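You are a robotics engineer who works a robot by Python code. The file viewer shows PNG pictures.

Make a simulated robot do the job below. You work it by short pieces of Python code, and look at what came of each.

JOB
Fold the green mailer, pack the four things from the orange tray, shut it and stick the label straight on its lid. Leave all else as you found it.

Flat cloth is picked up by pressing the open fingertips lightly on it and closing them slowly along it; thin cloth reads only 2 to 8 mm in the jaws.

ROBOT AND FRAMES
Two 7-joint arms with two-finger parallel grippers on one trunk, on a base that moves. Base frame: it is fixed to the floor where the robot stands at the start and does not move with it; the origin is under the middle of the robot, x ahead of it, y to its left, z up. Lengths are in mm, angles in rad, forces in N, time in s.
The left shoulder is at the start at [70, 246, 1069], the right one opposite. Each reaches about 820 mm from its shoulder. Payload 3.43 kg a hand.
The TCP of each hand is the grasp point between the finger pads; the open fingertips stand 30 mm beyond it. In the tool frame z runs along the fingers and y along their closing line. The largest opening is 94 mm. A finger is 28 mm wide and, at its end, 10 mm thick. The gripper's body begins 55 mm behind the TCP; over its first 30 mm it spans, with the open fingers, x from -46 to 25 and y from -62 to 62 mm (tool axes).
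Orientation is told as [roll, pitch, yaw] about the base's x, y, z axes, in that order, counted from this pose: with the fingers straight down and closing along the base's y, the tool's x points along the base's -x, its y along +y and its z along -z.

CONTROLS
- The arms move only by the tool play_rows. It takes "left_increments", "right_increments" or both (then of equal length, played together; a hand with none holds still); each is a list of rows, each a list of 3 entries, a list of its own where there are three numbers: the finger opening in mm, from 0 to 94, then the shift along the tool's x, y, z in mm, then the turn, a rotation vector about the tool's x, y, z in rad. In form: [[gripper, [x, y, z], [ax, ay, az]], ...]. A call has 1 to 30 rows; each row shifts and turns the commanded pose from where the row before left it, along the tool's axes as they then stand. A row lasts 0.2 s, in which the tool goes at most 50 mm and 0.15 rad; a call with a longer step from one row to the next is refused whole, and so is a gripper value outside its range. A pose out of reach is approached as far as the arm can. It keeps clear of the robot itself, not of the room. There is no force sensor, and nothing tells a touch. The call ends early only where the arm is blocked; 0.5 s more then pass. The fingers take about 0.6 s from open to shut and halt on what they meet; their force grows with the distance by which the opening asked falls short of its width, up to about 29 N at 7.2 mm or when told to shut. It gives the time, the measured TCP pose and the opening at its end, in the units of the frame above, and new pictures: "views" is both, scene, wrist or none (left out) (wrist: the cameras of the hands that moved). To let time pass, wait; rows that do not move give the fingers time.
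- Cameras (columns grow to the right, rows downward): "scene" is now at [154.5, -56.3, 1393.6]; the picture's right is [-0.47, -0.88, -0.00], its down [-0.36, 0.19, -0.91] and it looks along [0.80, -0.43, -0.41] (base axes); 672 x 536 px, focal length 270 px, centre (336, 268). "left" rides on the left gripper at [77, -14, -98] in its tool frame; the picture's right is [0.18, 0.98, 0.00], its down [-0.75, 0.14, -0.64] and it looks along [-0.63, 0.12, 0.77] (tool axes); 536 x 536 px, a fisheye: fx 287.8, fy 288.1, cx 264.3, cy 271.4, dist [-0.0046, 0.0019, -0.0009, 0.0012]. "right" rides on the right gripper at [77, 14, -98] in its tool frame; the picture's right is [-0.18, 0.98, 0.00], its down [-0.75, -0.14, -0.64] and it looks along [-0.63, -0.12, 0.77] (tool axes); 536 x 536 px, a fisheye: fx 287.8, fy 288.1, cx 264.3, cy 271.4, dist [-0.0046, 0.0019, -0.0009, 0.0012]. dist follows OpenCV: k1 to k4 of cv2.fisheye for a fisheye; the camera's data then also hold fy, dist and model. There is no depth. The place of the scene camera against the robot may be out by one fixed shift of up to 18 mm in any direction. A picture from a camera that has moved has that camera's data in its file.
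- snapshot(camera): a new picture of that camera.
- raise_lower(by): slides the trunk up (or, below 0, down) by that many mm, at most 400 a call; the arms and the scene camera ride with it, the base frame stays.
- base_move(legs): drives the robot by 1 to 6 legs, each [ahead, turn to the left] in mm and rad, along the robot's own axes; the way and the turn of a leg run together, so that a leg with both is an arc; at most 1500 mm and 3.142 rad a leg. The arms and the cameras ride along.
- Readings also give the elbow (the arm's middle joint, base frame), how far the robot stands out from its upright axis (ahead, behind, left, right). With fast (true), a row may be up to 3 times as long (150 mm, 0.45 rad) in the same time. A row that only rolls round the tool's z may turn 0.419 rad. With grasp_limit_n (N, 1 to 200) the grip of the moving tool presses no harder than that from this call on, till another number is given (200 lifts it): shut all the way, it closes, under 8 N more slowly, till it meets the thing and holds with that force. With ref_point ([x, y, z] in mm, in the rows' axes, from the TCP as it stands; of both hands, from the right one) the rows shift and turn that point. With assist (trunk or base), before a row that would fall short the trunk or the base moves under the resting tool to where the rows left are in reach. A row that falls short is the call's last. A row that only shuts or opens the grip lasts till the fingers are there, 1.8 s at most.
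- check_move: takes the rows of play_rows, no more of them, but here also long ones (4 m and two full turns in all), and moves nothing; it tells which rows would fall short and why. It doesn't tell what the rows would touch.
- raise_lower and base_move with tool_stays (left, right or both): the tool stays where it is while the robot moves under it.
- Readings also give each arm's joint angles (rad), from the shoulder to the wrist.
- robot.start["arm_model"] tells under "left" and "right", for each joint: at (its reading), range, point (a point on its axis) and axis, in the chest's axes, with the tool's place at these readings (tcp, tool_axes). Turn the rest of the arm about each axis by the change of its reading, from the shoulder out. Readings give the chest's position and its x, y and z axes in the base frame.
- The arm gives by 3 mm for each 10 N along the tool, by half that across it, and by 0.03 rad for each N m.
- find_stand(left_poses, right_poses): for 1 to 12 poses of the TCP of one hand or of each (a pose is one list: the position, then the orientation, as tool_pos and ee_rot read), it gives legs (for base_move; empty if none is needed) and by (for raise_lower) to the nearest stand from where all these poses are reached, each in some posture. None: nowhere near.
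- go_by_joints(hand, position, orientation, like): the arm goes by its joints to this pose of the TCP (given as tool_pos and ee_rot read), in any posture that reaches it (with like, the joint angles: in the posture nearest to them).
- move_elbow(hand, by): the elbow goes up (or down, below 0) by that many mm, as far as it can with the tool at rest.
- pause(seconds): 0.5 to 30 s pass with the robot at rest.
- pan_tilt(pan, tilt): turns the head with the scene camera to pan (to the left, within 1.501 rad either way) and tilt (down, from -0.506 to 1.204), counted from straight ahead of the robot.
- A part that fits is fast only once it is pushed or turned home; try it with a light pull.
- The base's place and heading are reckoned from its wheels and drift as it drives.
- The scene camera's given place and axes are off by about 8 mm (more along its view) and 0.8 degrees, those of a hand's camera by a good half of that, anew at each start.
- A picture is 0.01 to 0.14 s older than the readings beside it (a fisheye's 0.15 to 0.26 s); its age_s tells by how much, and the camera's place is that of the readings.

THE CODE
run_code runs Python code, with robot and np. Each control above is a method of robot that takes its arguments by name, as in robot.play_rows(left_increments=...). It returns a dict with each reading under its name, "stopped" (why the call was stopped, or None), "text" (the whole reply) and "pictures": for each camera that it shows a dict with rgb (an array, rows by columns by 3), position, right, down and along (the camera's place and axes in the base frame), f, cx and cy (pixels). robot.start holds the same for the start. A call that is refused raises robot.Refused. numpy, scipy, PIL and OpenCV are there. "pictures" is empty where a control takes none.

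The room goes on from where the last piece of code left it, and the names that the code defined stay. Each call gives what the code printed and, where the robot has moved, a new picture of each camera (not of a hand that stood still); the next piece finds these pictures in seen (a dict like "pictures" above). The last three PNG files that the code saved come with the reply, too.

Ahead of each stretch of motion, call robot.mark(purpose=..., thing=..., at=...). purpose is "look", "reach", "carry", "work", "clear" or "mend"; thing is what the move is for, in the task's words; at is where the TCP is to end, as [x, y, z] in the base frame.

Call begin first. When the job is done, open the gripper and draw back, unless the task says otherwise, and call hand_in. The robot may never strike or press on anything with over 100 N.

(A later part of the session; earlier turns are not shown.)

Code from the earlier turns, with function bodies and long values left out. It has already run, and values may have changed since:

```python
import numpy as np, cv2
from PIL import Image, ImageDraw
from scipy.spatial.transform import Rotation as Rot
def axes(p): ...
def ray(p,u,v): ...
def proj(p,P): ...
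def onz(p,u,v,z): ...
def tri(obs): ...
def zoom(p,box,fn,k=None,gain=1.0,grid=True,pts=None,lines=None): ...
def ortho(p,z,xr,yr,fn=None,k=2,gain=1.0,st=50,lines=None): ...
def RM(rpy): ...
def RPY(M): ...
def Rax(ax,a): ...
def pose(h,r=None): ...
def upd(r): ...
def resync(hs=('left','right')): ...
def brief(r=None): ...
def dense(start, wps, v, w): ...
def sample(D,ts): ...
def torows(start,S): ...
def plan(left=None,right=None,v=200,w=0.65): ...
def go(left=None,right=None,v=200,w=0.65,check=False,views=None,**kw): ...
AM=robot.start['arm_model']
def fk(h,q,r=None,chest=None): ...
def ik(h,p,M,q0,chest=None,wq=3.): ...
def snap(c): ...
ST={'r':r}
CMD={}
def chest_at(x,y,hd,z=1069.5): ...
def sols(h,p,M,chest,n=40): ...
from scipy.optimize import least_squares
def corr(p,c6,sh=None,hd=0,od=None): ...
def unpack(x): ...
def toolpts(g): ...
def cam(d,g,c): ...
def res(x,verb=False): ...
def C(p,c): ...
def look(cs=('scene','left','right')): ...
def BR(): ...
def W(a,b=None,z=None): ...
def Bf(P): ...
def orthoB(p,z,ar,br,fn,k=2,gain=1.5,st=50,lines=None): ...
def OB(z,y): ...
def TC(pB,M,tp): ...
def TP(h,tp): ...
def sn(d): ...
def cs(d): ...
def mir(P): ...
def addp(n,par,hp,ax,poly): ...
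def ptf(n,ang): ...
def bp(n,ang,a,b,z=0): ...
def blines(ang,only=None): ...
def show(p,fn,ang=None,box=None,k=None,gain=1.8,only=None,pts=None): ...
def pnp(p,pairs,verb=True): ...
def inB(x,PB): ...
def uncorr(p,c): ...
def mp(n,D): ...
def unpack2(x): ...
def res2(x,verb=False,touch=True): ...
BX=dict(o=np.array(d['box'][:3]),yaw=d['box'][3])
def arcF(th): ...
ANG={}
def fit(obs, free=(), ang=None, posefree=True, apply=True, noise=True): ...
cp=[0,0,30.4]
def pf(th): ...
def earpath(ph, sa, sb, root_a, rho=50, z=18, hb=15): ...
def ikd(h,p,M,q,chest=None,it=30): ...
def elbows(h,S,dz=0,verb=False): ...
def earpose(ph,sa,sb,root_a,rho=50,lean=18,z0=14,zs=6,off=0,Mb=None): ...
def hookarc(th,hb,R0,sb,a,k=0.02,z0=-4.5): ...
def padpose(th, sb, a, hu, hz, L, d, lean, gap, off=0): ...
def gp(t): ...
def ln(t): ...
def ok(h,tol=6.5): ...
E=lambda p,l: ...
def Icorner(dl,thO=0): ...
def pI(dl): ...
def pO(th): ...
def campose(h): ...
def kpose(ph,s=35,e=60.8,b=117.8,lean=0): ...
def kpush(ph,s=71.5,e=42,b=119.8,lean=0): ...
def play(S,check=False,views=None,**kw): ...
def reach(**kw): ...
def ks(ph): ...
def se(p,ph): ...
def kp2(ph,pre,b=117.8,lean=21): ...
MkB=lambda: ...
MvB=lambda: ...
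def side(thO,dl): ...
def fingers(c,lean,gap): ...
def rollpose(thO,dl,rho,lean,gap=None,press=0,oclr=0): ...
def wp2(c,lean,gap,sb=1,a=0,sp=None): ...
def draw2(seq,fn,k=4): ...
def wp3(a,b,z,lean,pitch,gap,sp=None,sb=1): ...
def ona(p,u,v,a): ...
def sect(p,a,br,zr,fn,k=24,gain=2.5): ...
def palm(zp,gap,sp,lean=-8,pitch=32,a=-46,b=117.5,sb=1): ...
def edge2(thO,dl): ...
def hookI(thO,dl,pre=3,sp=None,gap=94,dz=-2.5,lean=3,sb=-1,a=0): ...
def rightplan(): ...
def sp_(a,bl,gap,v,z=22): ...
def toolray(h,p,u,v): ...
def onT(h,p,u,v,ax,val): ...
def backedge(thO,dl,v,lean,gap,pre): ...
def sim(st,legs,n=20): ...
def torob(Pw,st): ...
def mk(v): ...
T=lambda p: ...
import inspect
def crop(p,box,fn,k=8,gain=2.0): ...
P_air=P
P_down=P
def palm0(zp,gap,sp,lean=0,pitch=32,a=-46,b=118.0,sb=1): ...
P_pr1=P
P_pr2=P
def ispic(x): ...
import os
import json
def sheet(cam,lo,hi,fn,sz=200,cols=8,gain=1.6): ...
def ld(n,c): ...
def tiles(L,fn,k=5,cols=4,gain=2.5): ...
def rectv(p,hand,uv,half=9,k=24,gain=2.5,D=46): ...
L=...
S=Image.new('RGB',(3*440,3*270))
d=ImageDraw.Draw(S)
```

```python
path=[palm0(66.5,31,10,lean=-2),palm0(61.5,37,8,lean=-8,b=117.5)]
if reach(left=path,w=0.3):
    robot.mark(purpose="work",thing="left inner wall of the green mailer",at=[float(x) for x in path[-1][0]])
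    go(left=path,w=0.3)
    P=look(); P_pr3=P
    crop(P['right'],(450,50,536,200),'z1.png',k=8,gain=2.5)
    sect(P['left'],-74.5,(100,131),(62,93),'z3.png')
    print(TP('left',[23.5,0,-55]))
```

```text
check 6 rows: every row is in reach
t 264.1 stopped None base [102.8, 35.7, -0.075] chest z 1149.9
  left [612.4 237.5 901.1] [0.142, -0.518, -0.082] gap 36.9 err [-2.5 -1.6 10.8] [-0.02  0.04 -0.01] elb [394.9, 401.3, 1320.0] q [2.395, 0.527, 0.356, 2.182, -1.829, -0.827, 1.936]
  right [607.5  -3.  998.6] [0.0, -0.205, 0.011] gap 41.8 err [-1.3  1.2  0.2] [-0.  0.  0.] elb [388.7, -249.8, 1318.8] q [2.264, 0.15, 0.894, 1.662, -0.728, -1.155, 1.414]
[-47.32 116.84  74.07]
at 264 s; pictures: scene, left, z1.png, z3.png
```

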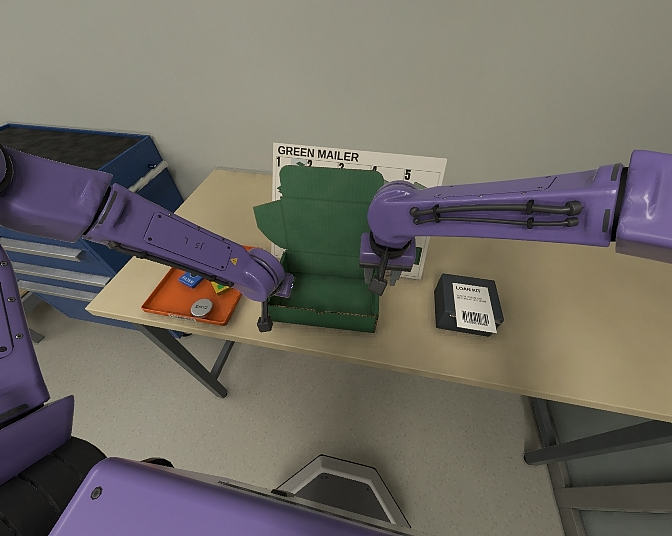

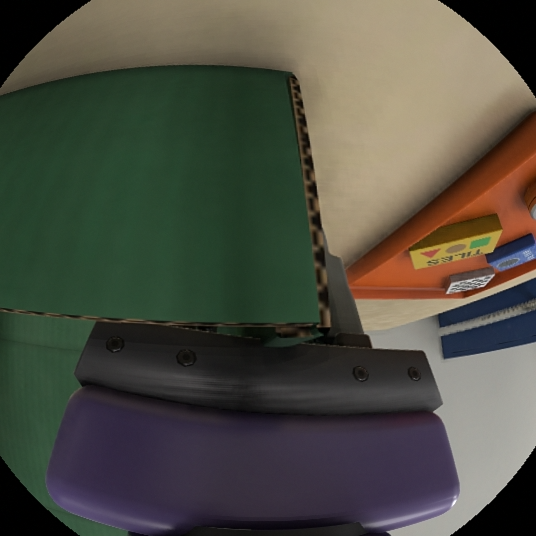

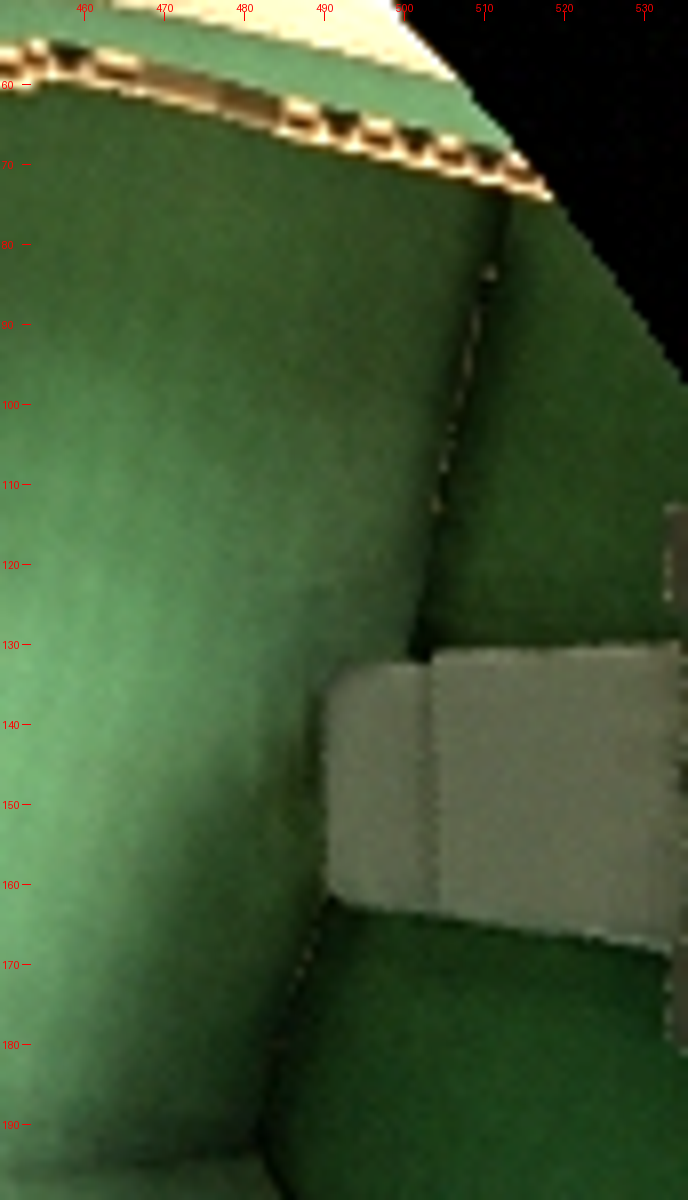

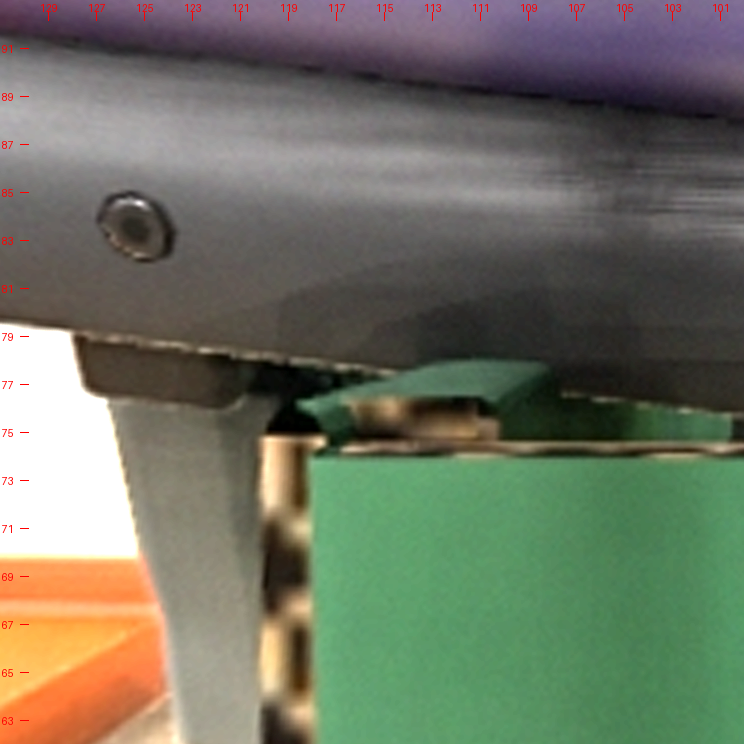

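```python
path=[palm0(80,39,35,lean=-7,b=117.5),palm0(96,42,60,lean=-5,b=117.5)]
if reach(left=path):
    robot.mark(purpose="clear",thing="left inner wall of the green mailer",at=[float(x) for x in path[-1][0]])
    go(left=path)
    P=look(); P_pr4=P
    crop(P['right'],(450,50,536,200),'z1.png',k=8,gain=2.5)
    sect(P['left'],-74.5,(100,131),(62,93),'z3.png')
    print(TP('left',[23.5,0,-55]))
```

```text
check 5 rows: every row is in reach
t 265.7 stopped None base [102.8, 35.7, -0.075] chest z 1149.2
  left [613.8 236.5 925.3] [0.104, -0.551, -0.053] gap 41.7 err [-1.1 -0.8  0.7] [0.   0.01 0.  ] elb [379.7, 413.1, 1326.9] q [2.466, 0.574, 0.363, 2.22, -1.81, -0.84, 1.93]
  right [608.4  -4.2 996.2] [0.0, -0.204, 0.01] gap 41.8 err [-0.4 -0.  -2.2] [-0.    0.01 -0.  ] elb [387.5, -251.4, 1319.9] q [2.264, 0.15, 0.894, 1.662, -0.728, -1.155, 1.414]
[-46.96 116.59  96.9 ]
at 266 s; pictures: scene, left, z1.png, z3.png
```

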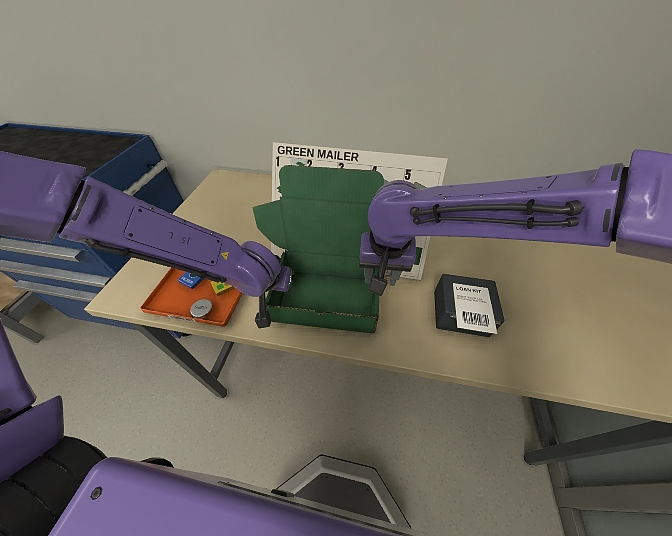

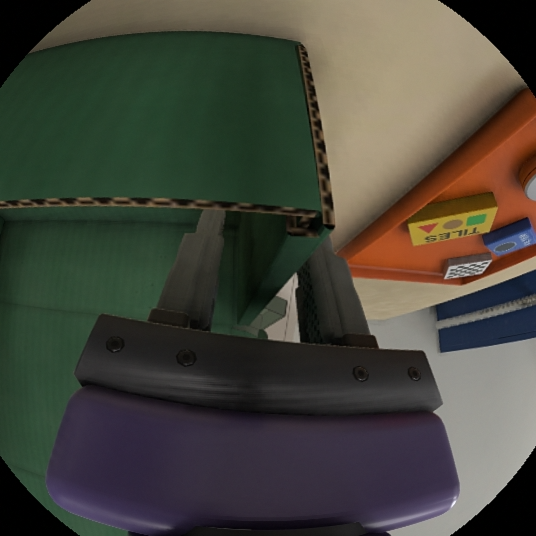

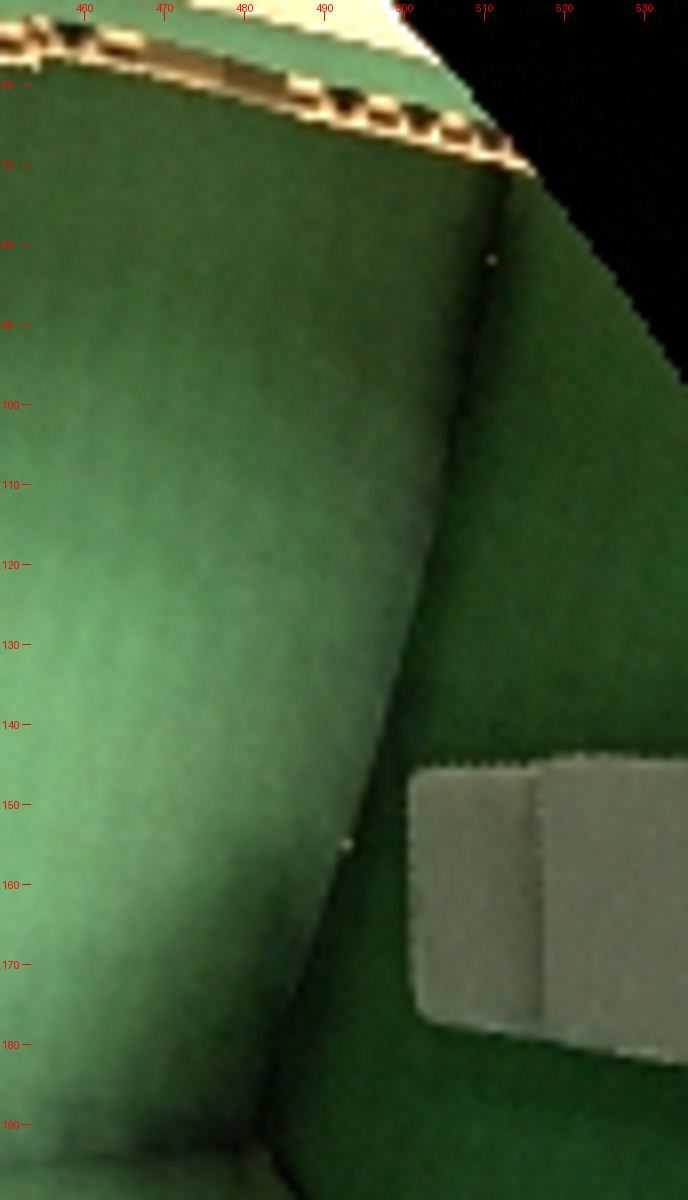

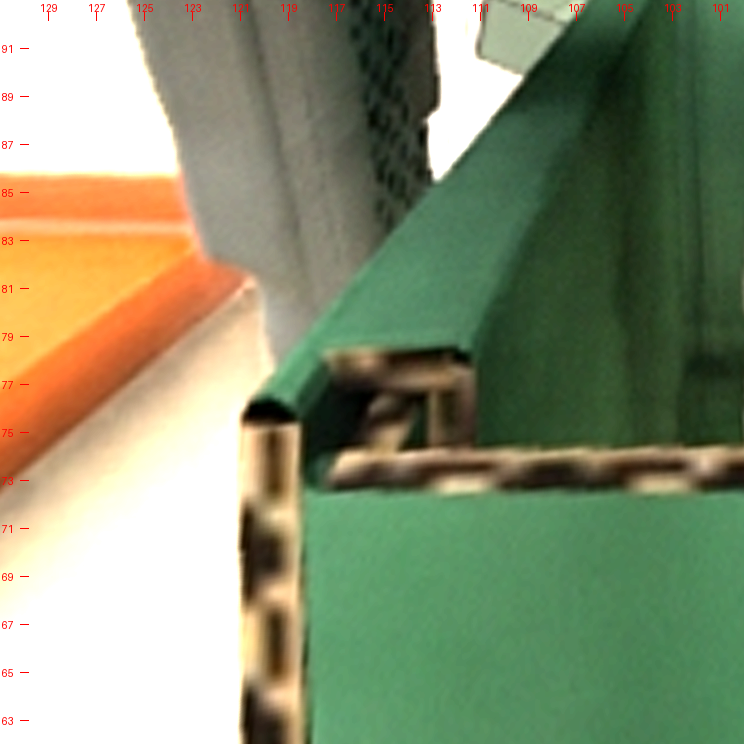

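```python
crop(P_air['left'],(340,110,500,330),'z1.png',k=6,gain=1.2)
crop(P_down['left'],(380,150,536,380),'z2.png',k=6,gain=1.4)
crop(P_pr4['left'],(390,140,536,300),'z3.png',k=8,gain=1.5)
```

```text
at 266 s; pictures: z1.png, z2.png, z3.png
```

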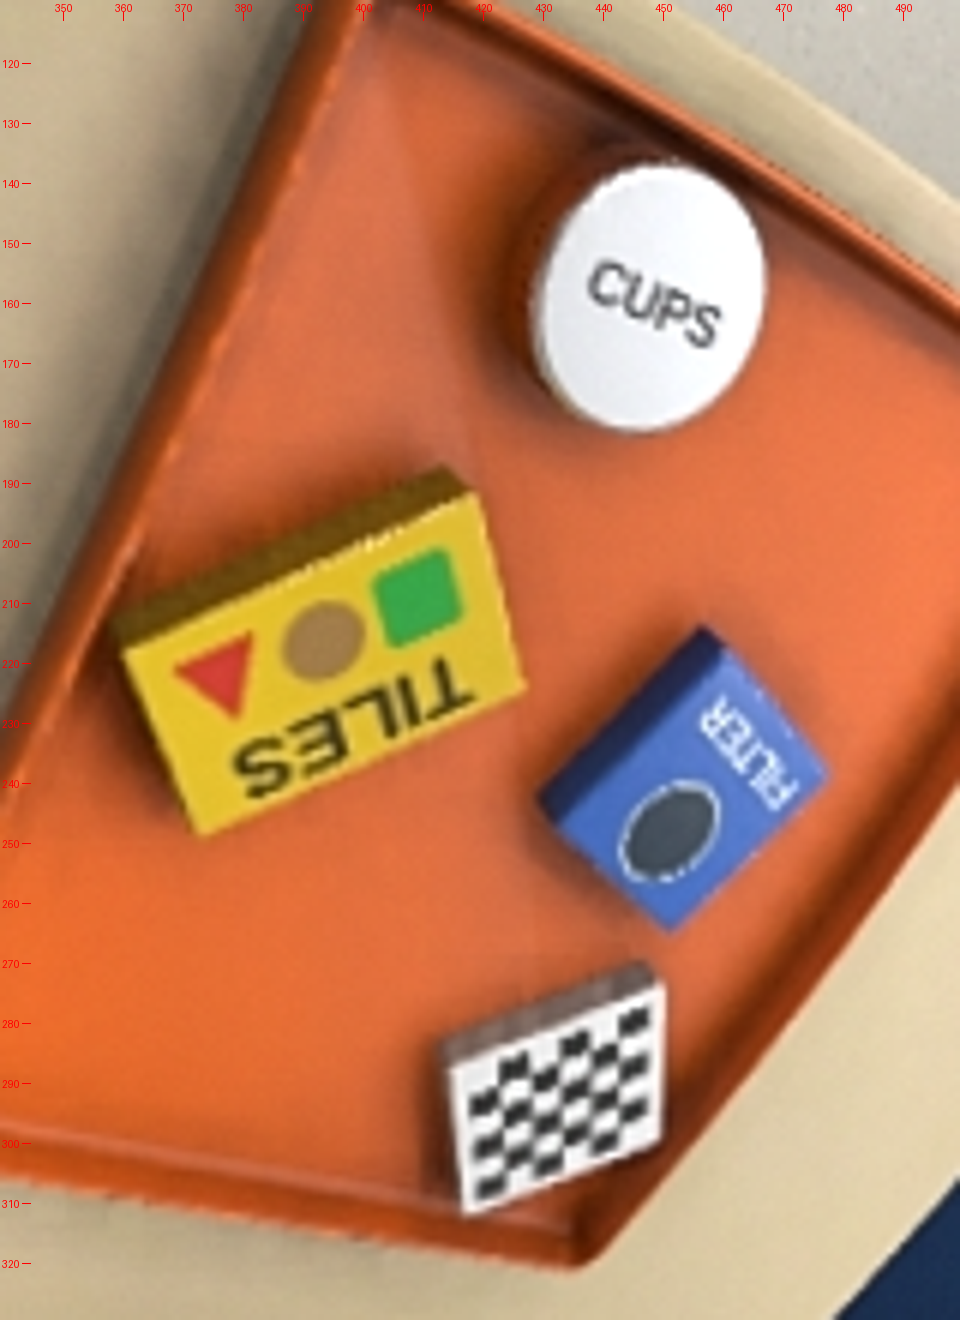

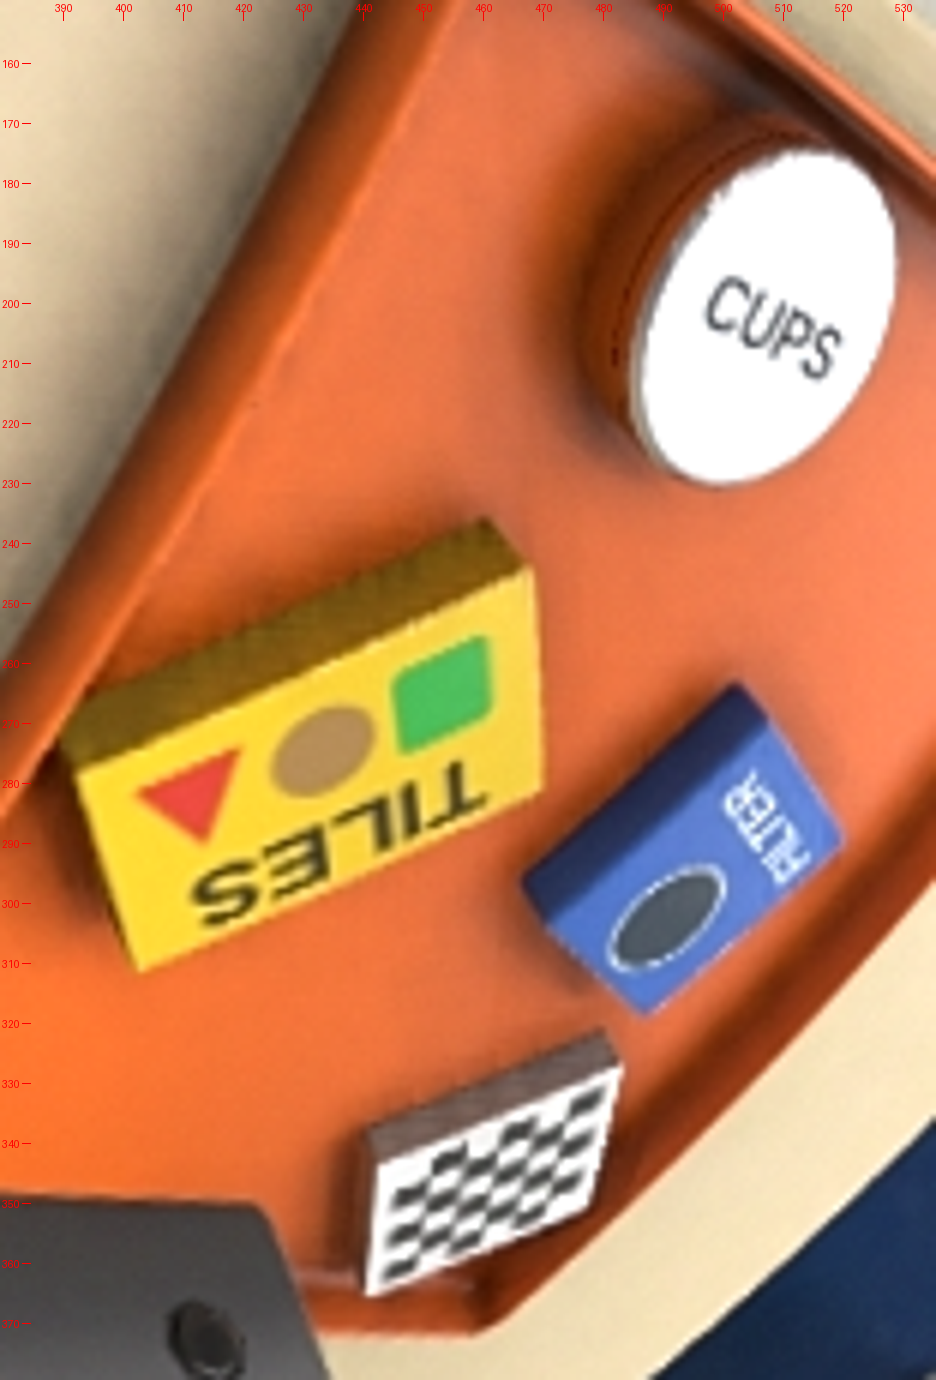

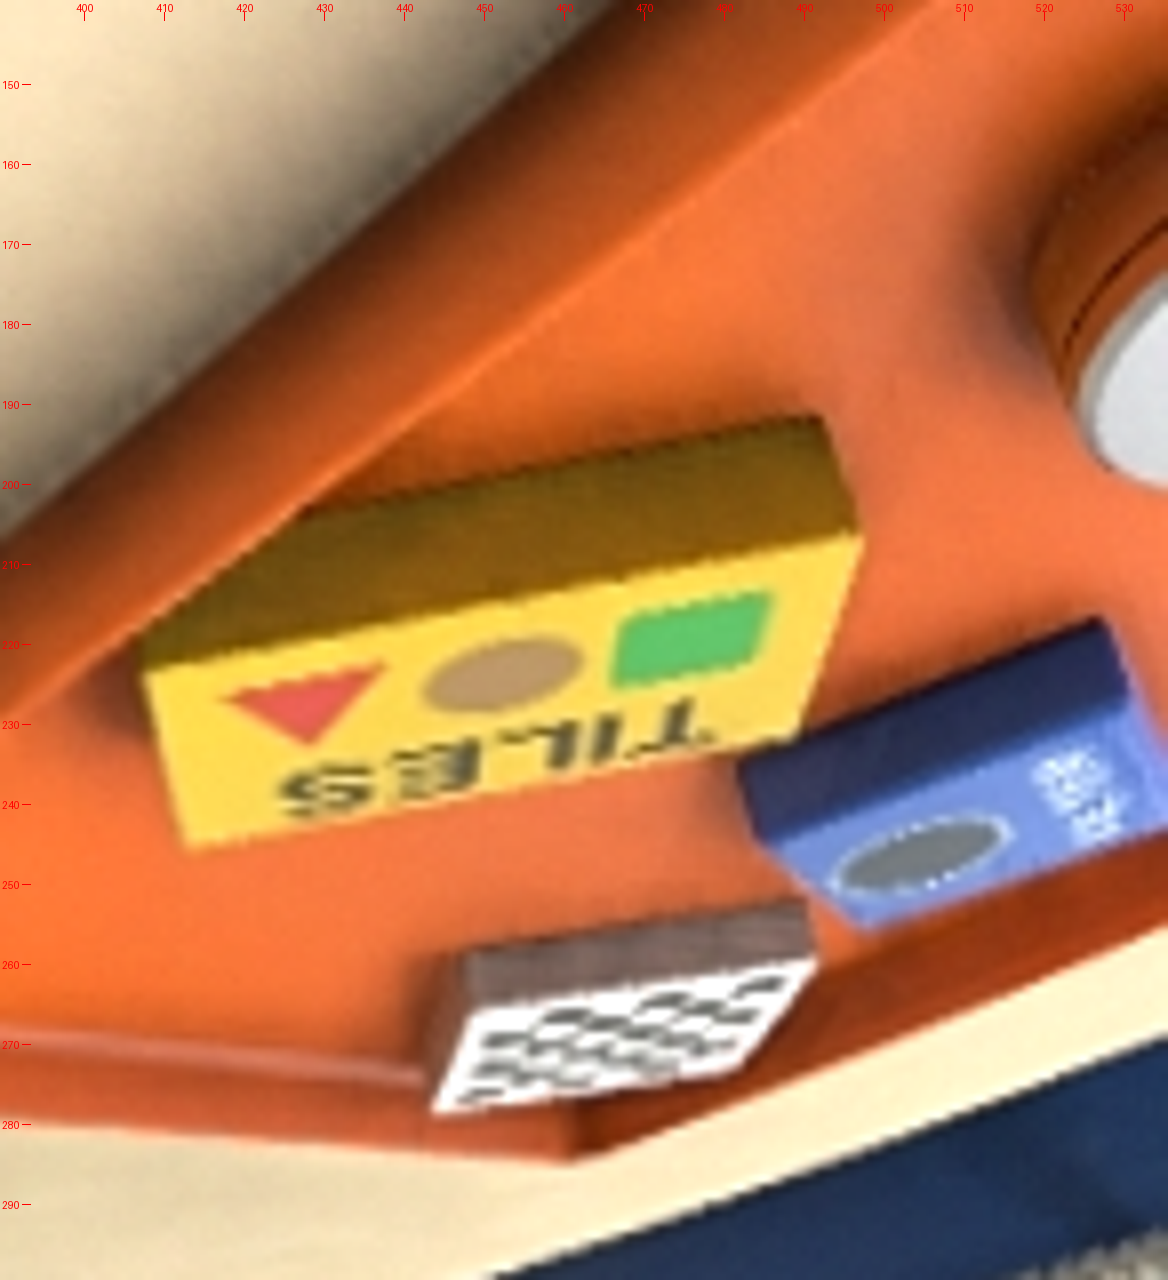

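```python
A_,B_,C_=P_air['left'],P_down['left'],P_pr4['left']
obs={
'tiles':[[(A_,360,218),(B_,392,278.3),(C_,407.3,223.8)],[(A_,418.8,191.3),(B_,468,244),(C_,497.2,206)],[(A_,427,224),(B_,470,281),(C_,489.3,231)],[(A_,373,248.8),(B_,402.5,311.5),(C_,412.7,246)]],
'tiles_bot':[[(A_,413.5,187),(B_,460.5,235.7),(C_,491.7,191.3)]],
'filter':[[(A_,432.5,246.7),(B_,470.5,304.3),(C_,484,244.7)],[(A_,460.5,217.3),(B_,507.5,269),(C_,531,227.2)],[(A_,477.5,238.7),(B_,520.5,289.5)],[(A_,451,265),(B_,487,319),(C_,498,256)]],
'filter_bot':[[(A_,456.7,213.3),(B_,502.5,263),(C_,527.3,216.3)],[(A_,429,242.3),(B_,466,296.3),(C_,481.3,234.7)]],
'check':[[(A_,414.3,287.5),(B_,442.3,343.6),(C_,448.6,265.7)],[(A_,450.2,273.3),(B_,483.3,326.7),(C_,491.7,259)],[(A_,449.8,299.3),(B_,477.7,350.5),(C_,481.7,273.4)],[(A_,417,312.2),(B_,440.5,365.6),(C_,443.2,278.6)]],
'check_bot':[[(A_,447.5,269.2),(B_,480,320.7),(C_,489.7,251.5)]],
'tin':[[(A_,448.3,160),(B_,508.3,204)]],
'rim':[[(A_,436,321),(B_,459,371.5),(C_,461,284.7)]]}
TH={}
for n,L in obs.items():
    TH[n]=[]
    for o in L:
        X,e=tri(o); TH[n].append(X); print(n,X.round(1),e)
    TH[n]=np.array(TH[n])
    if len(L)==4:
        X=TH[n]; print('  centre',X.mean(0).round(1),'sides',[round(float(np.linalg.norm((X[(i+1)%4]-X[i])[:2])),1) for i in range(4)],'dirs',[round(float(np.degrees(np.arctan2(*(X[(i+1)%4]-X[i])[1::-1]))),1) for i in range(4)])
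```

```text
tiles [636.5 341.  874.5] [0.7 0.2 0.6]
tiles [590.4 393.4 874. ] [0.8 0.3 0.9]
tiles [623.4 423.4 874.1] [0.9 0.7 0.7]
tiles [669.5 370.8 875. ] [1.  0.4 0.9]
  centre [629.9 382.1 874.4] sides [69.8, 44.6, 69.9, 44.5] dirs [131.4, 42.3, -48.7, -137.9]
tiles_bot [590.9 393.3 861.9] [0.6 0.3 0.7]
filter [650.6 449.7 872.5] [1.3 1.2 1.1]
filter [602.3 466.8 872.5] [0.4 0.3 0.6]
filter [619.1 510.8 875.5] [0.2 0.2]
filter [668.2 497.1 872.6] [0.4 0.7 0.4]
  centre [635.1 481.1 873.3] sides [51.3, 47.2, 51.0, 50.6] dirs [160.5, 69.0, -15.7, -110.4]
filter_bot [603.1 468.8 861.3] [0.7 0.8 1. ]
filter_bot [651.1 450.3 861.6] [1.  0.5 1.1]
check [717.7 463.1 869.5] [0.6 0.6 0.7]
check [683.8 507.9 869.5] [1.1 0.9 1.3]
check [727.4 540.4 871. ] [0.9 0.9 1.3]
check [762.2 496.7 870. ] [1.  0.9 1.3]
  centre [722.8 502.  870. ] sides [56.2, 54.4, 55.9, 55.9] dirs [127.0, 36.7, -51.5, -143.0]
check_bot [684.3 508.5 860. ] [1.2 0.7 1.5]
tin [546.2 411.1 875.4] [0. 0.]
rim [773.2 543.8 873.3] [0.9 0.8 0.7]
at 266 s; pictures: none, as the robot has not moved
```

```python
P=look()
show(P['right'],'s_right.png',ang=ANG,box=(200,10,536,290),k=4,only=['B','F','K','OR','OL','T'])
show(P['scene'],'s_scene.png',ang=ANG,box=(235,150,435,350),k=6,gain=1.6,only=['B','F','K','OR','OL','T','U','TL','TR'])
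print(AM['left']['range'])
for h in ('left','right'):
    t,M,pts=fk(h,ST['r'][h+'_joint angles']); print(h,pts.round(0))
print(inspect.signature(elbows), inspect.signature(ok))
```

```text
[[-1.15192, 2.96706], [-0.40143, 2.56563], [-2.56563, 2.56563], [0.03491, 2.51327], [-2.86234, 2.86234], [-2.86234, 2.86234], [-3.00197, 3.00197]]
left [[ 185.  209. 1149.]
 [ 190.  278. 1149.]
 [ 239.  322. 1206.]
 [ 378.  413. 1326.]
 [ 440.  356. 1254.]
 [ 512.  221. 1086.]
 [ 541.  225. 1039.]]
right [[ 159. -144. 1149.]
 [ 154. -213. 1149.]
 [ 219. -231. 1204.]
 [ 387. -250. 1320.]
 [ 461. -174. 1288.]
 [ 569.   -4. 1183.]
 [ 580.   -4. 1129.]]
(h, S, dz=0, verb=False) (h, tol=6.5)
at 266 s; pictures: s_right.png, s_scene.png
```

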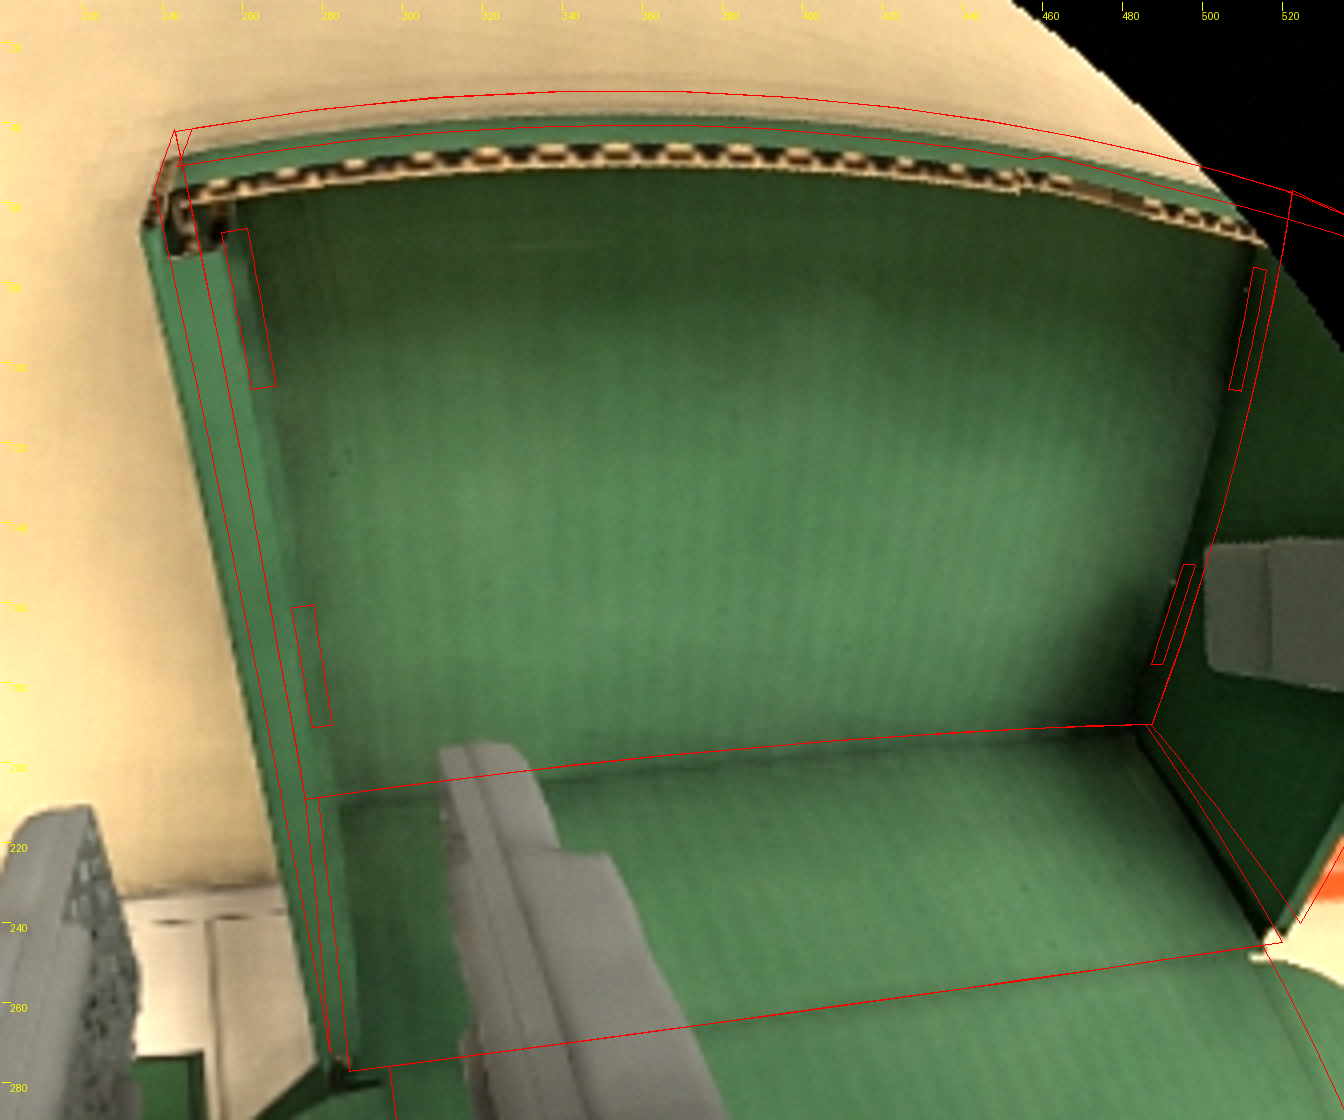

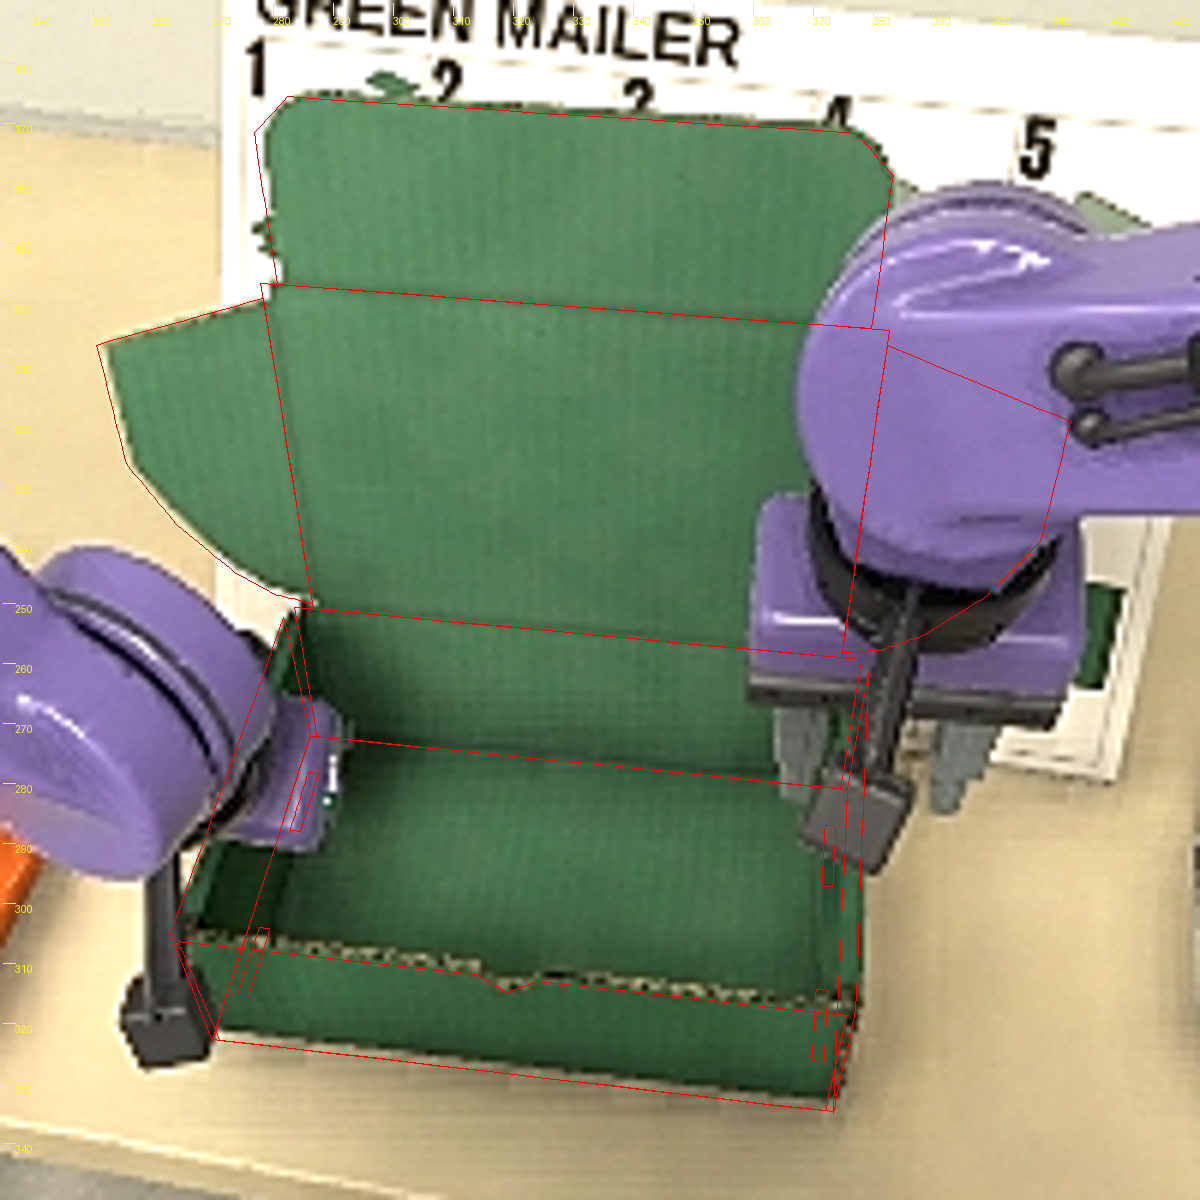

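```python
fit([(P['right'],[('OR',-78.5,-199.7,235.3,66.5),('B',78,-114,283.3,211),('F',-154.4,-11,454,57.3),('K',156,111,511.5,246)]),
     (P['scene'],[('F',-154.4,-119,375.5,316.5),('TL',278,178.5,252.2,207),('F',-143.4,0,319.5,313)])],free=['K'],apply=True)
print(BX)
def smooth(start,wps,r=40,n=6):
    # rounds the inner corners of a path (position, orientation and grip alike); keeps per-leg speeds
    pts=[tuple(start[:3])+(None,)]+[tuple(w[:3])+((w[3] if len(w)>3 else None),) for w in wps]
    def mix(A,B,t):
        return (A[0]+(B[0]-A[0])*t, A[1]@Rot.from_rotvec(Rot.from_matrix(A[1].T@B[1]).as_rotvec()*t).as_matrix(), A[2]+(B[2]-A[2])*t)
    out=[]
    rs=r if hasattr(r,'__len__') else [r]*len(wps)
    for i in range(1,len(pts)):
        A,B=pts[i-1],pts[i]
        if i==len(pts)-1 or rs[i-1]<=0: out.append(B[:3]+((B[3],) if B[3] else ())); continue
        Cn=pts[i+1]; l1=np.linalg.norm(B[0]-A[0]); l2=np.linalg.norm(Cn[0]-B[0])
        t1=min(.5 if i>1 else .95,rs[i-1]/max(l1,1e-6)); t2=min(.5 if i<len(pts)-2 else .95,rs[i-1]/max(l2,1e-6))
        S0=mix(B,A,t1); S1=mix(B,Cn,t2)
        for j in range(n+1):
            t=j/n; q=mix(mix(S0,B,t),mix(B,S1,t),t); sp=B[3] if (j==0 or t<.5) else Cn[3]
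            out.append(q+((sp,) if sp else ()))
    return out
def tip(x,y,z,yaw,gap,sp=None,pitch=0):
    M=Rax([0,1,0],-np.radians(pitch))@RM([0,0,np.radians(yaw)]); w=(np.array([x,y,z],float)-M@np.array(cp),M,float(gap))
    return w+(sp,) if sp else w
def tipB(a,b,z,yaw,gap,sp=None,pitch=0):
    p=W(np.array([a,b,z],float)); return tip(*p,yaw+np.degrees(BX['yaw']),gap,sp,pitch)
print(TP('left',cp), TP('right',cp))
print(tip(600,100,900,0,50,pitch=10)[1][:,2])
G1=(629.9,382.1,-48.0)
pl=smooth(CMD['left'],[tipB(5,122,104,-6,48,pitch=14),tip(G1[0]-6,G1[1]-8,935,G1[2],62),tip(G1[0],G1[1],890,G1[2],62),tip(G1[0],G1[1],864.3,G1[2],62,70)],r=[22,50,10])
pr=smooth(CMD['right'],[tip(618,-60,1085,22,42,pitch=10),tip(640,-135,1095,55,36,pitch=6)],r=40)
print(reach(left=pl,right=pr))
S=plan(left=pl,right=pr)
for p,M,g in S['left']: print(Bf(p+M@cp).round(0),round(g))
```

```text
rms 0.57 shift B [ 5.08 -1.6   0.  ] yaw deg -0.07 {'K': 86.5} cam [-0.3  -0.35 -0.86  0.31  0.35 -0.2 ]
{'o': array([617.06, 115.23, 862.7 ]), 'yaw': np.float64(-0.0003111645802562795)}
[ 12.68 123.58  36.84] [  -2.46 -119.37  103.73]
[ 0.17  0.   -0.98]
check 13 rows: every row is in reach
True
[ 12. 124.  48.] 43
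[  9. 123.  73.] 45
[  6. 125.  95.] 48
[  5. 141.  99.] 50
[  6. 162.  95.] 52
[  6. 183.  90.] 54
[  6. 204.  85.] 56
[  6. 226.  79.] 59
[  7. 248.  69.] 61
[ 11. 265.  40.] 62
[ 13. 267.  21.] 62
[ 13. 267.   8.] 62
[ 13. 267.   2.] 62
at 266 s; pictures: scene
```

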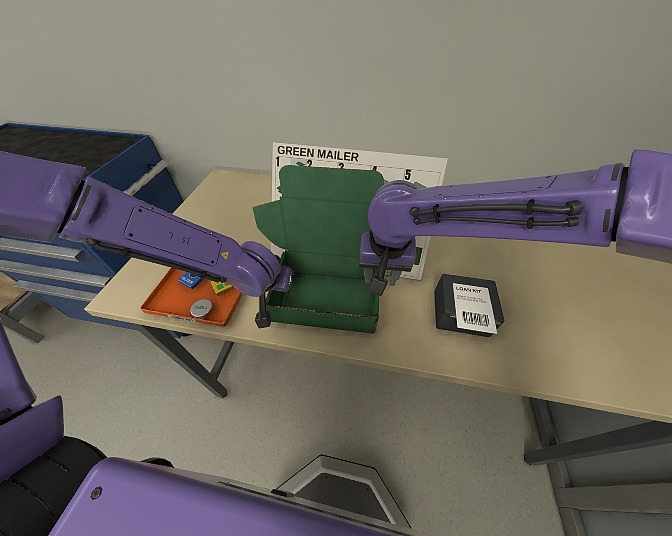

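```python
robot.mark(purpose="reach",thing="TILES box in the orange tray",at=[float(x) for x in pl[-1][0]])
go(left=pl,right=pr)
P=look()
show(P['left'],'z1.png',box=(130,60,400,330),k=4,gain=1.3)
```

```text
t 269.6 stopped None base [102.8, 35.7, -0.075] chest z 1151.2
  left [629.2 382.2 895.6] [-0.002, 0.001, -0.838] gap 61.6 err [-0.7  0.1  0.9] [-0.  0. -0.] elb [354.1, 503.3, 1236.8] q [2.264, 0.993, 0.473, 1.716, -0.894, -1.253, 0.016]
  right [ 636.5 -134.9 1124.4] [-0.08, -0.06, 0.964] gap 35.6 err [-0.3  0.1 -0.8] [0.   0.01 0.  ] elb [361.8, -349.7, 1307.9] q [2.257, 0.522, 1.107, 1.513, -0.508, -1.763, 0.356]
at 270 s; pictures: scene, right, left, z1.png
```

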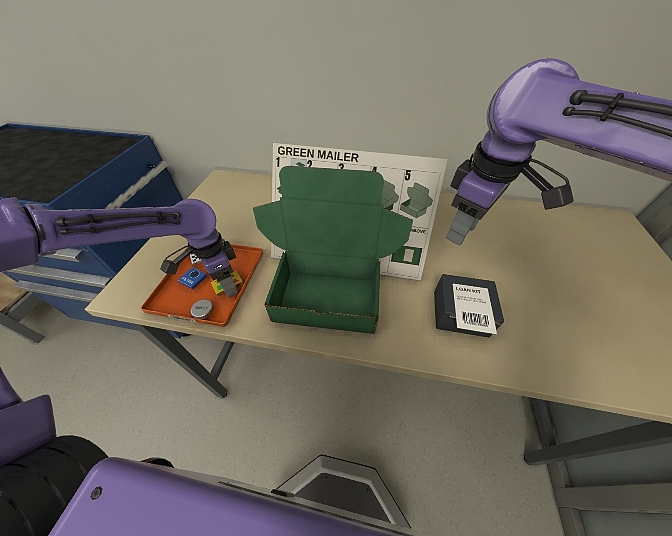

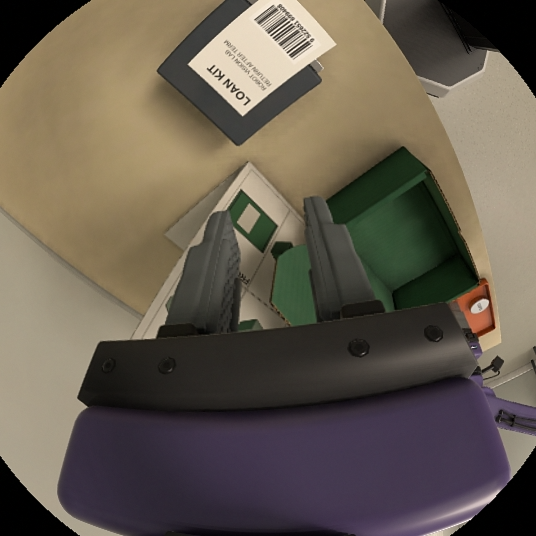

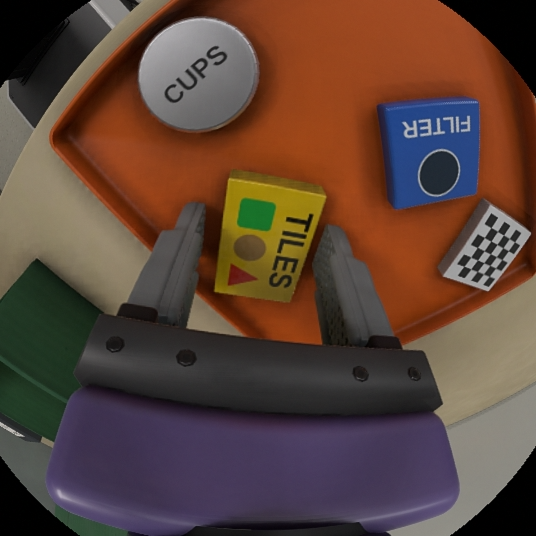

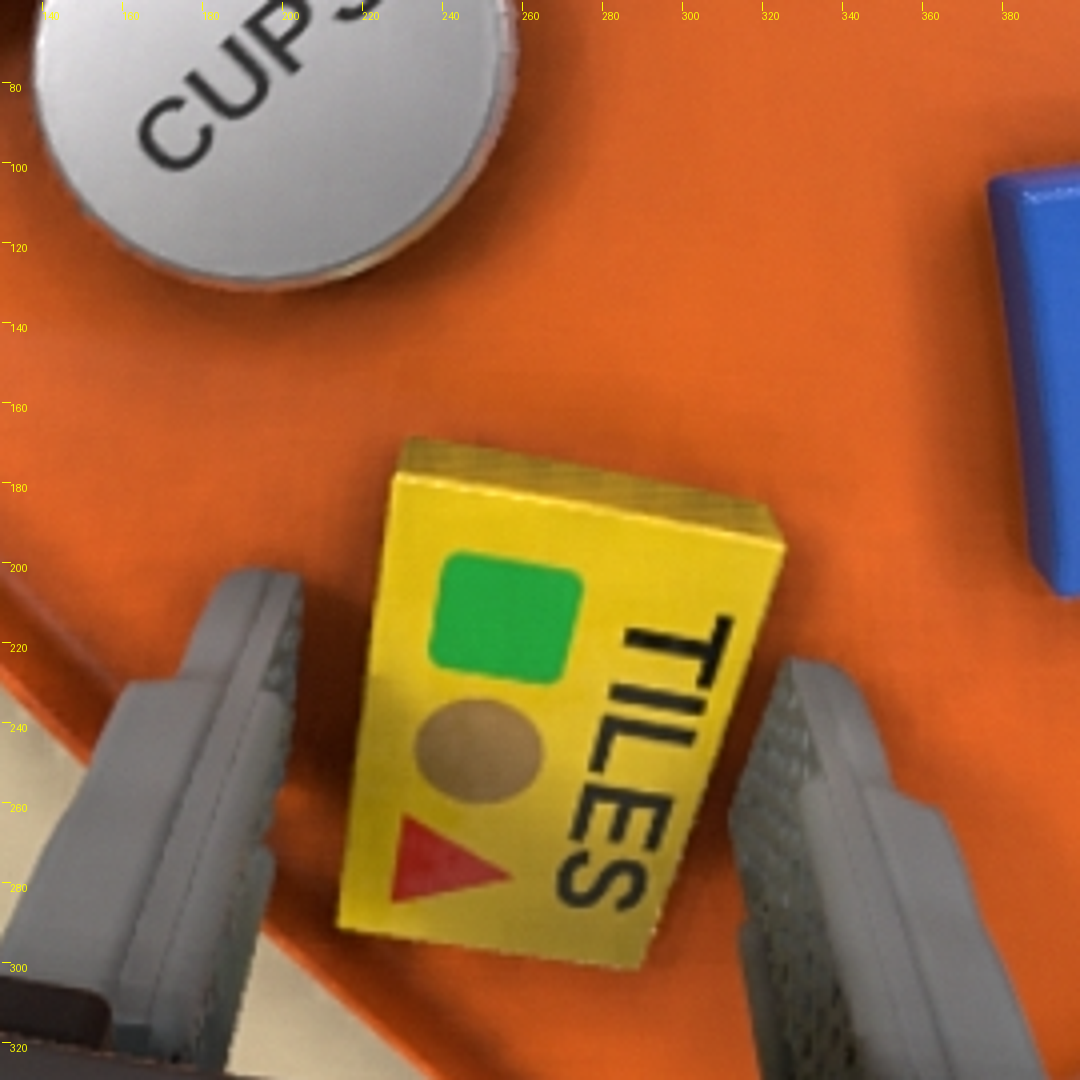

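```python
D_=P['left']; P_t1=P
crop(D_,(365,85,536,305),'z1.png',k=6,gain=1.4)
for o,q in zip(obs['tiles'],[(214.3,291),(228,177.5),(325.5,196),(289,301.3)]):
    X,e=tri(o+[(D_,*q)]); print(X.round(1),e, onz(D_,*q,875).round(1))
# tin: fit a circle of the top edge in two views
def edgepts(p,c,rr,thr):
    im=p['rgb'].astype(float); out=[]
    for a in np.radians(np.arange(0,360,10)):
        rs=np.arange(rr[0],rr[1],.25); u=c[0]+rs*np.cos(a); v=c[1]+rs*np.sin(a)
        ok_=(u<535)&(v>0)
        val=cv2.remap(im.astype(np.float32),u[None].astype(np.float32),v[None].astype(np.float32),cv2.INTER_LINEAR)[0]
        s=val[:,2]/np.maximum(val[:,0],1); k=np.where((s<thr)&ok_)[0]
        if len(k): out.append((u[k[0]],v[k[0]]))
    return np.array(out)
E=[(A_,edgepts(A_,(448.3,160),(14,30),.6)),(B_,edgepts(B_,(507,202),(14,40),.6)),(D_,edgepts(D_,(198,73),(48,75),.6))]
def f(x):
    return np.concatenate([np.linalg.norm(np.array([onz(p,u,v,x[2]) for u,v in e])[:,:2]-x[:2],axis=1)-x[3] for p,e in E])
s=least_squares(f,[546,411,876,24],loss='soft_l1'); print('tin',s.x,np.std(s.fun))
```

```text
[635.4 340.  875.6] [0.8 0.4 0.7 0.5] [635.3 339.4 875. ]
[589.4 391.8 875.3] [0.9 0.6 1.2 0.8] [588.7 391.5 875. ]
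[622.4 421.6 875.4] [0.9 0.9 1.  0.4] [622.2 421.2 875. ]
[668.4 369.8 875.8] [1.  0.7 1.  0.6] [668.4 369.3 875. ]
tin [545.4  411.12 875.46  25.1 ] 0.49359315808962717
at 270 s; pictures: z1.png
```

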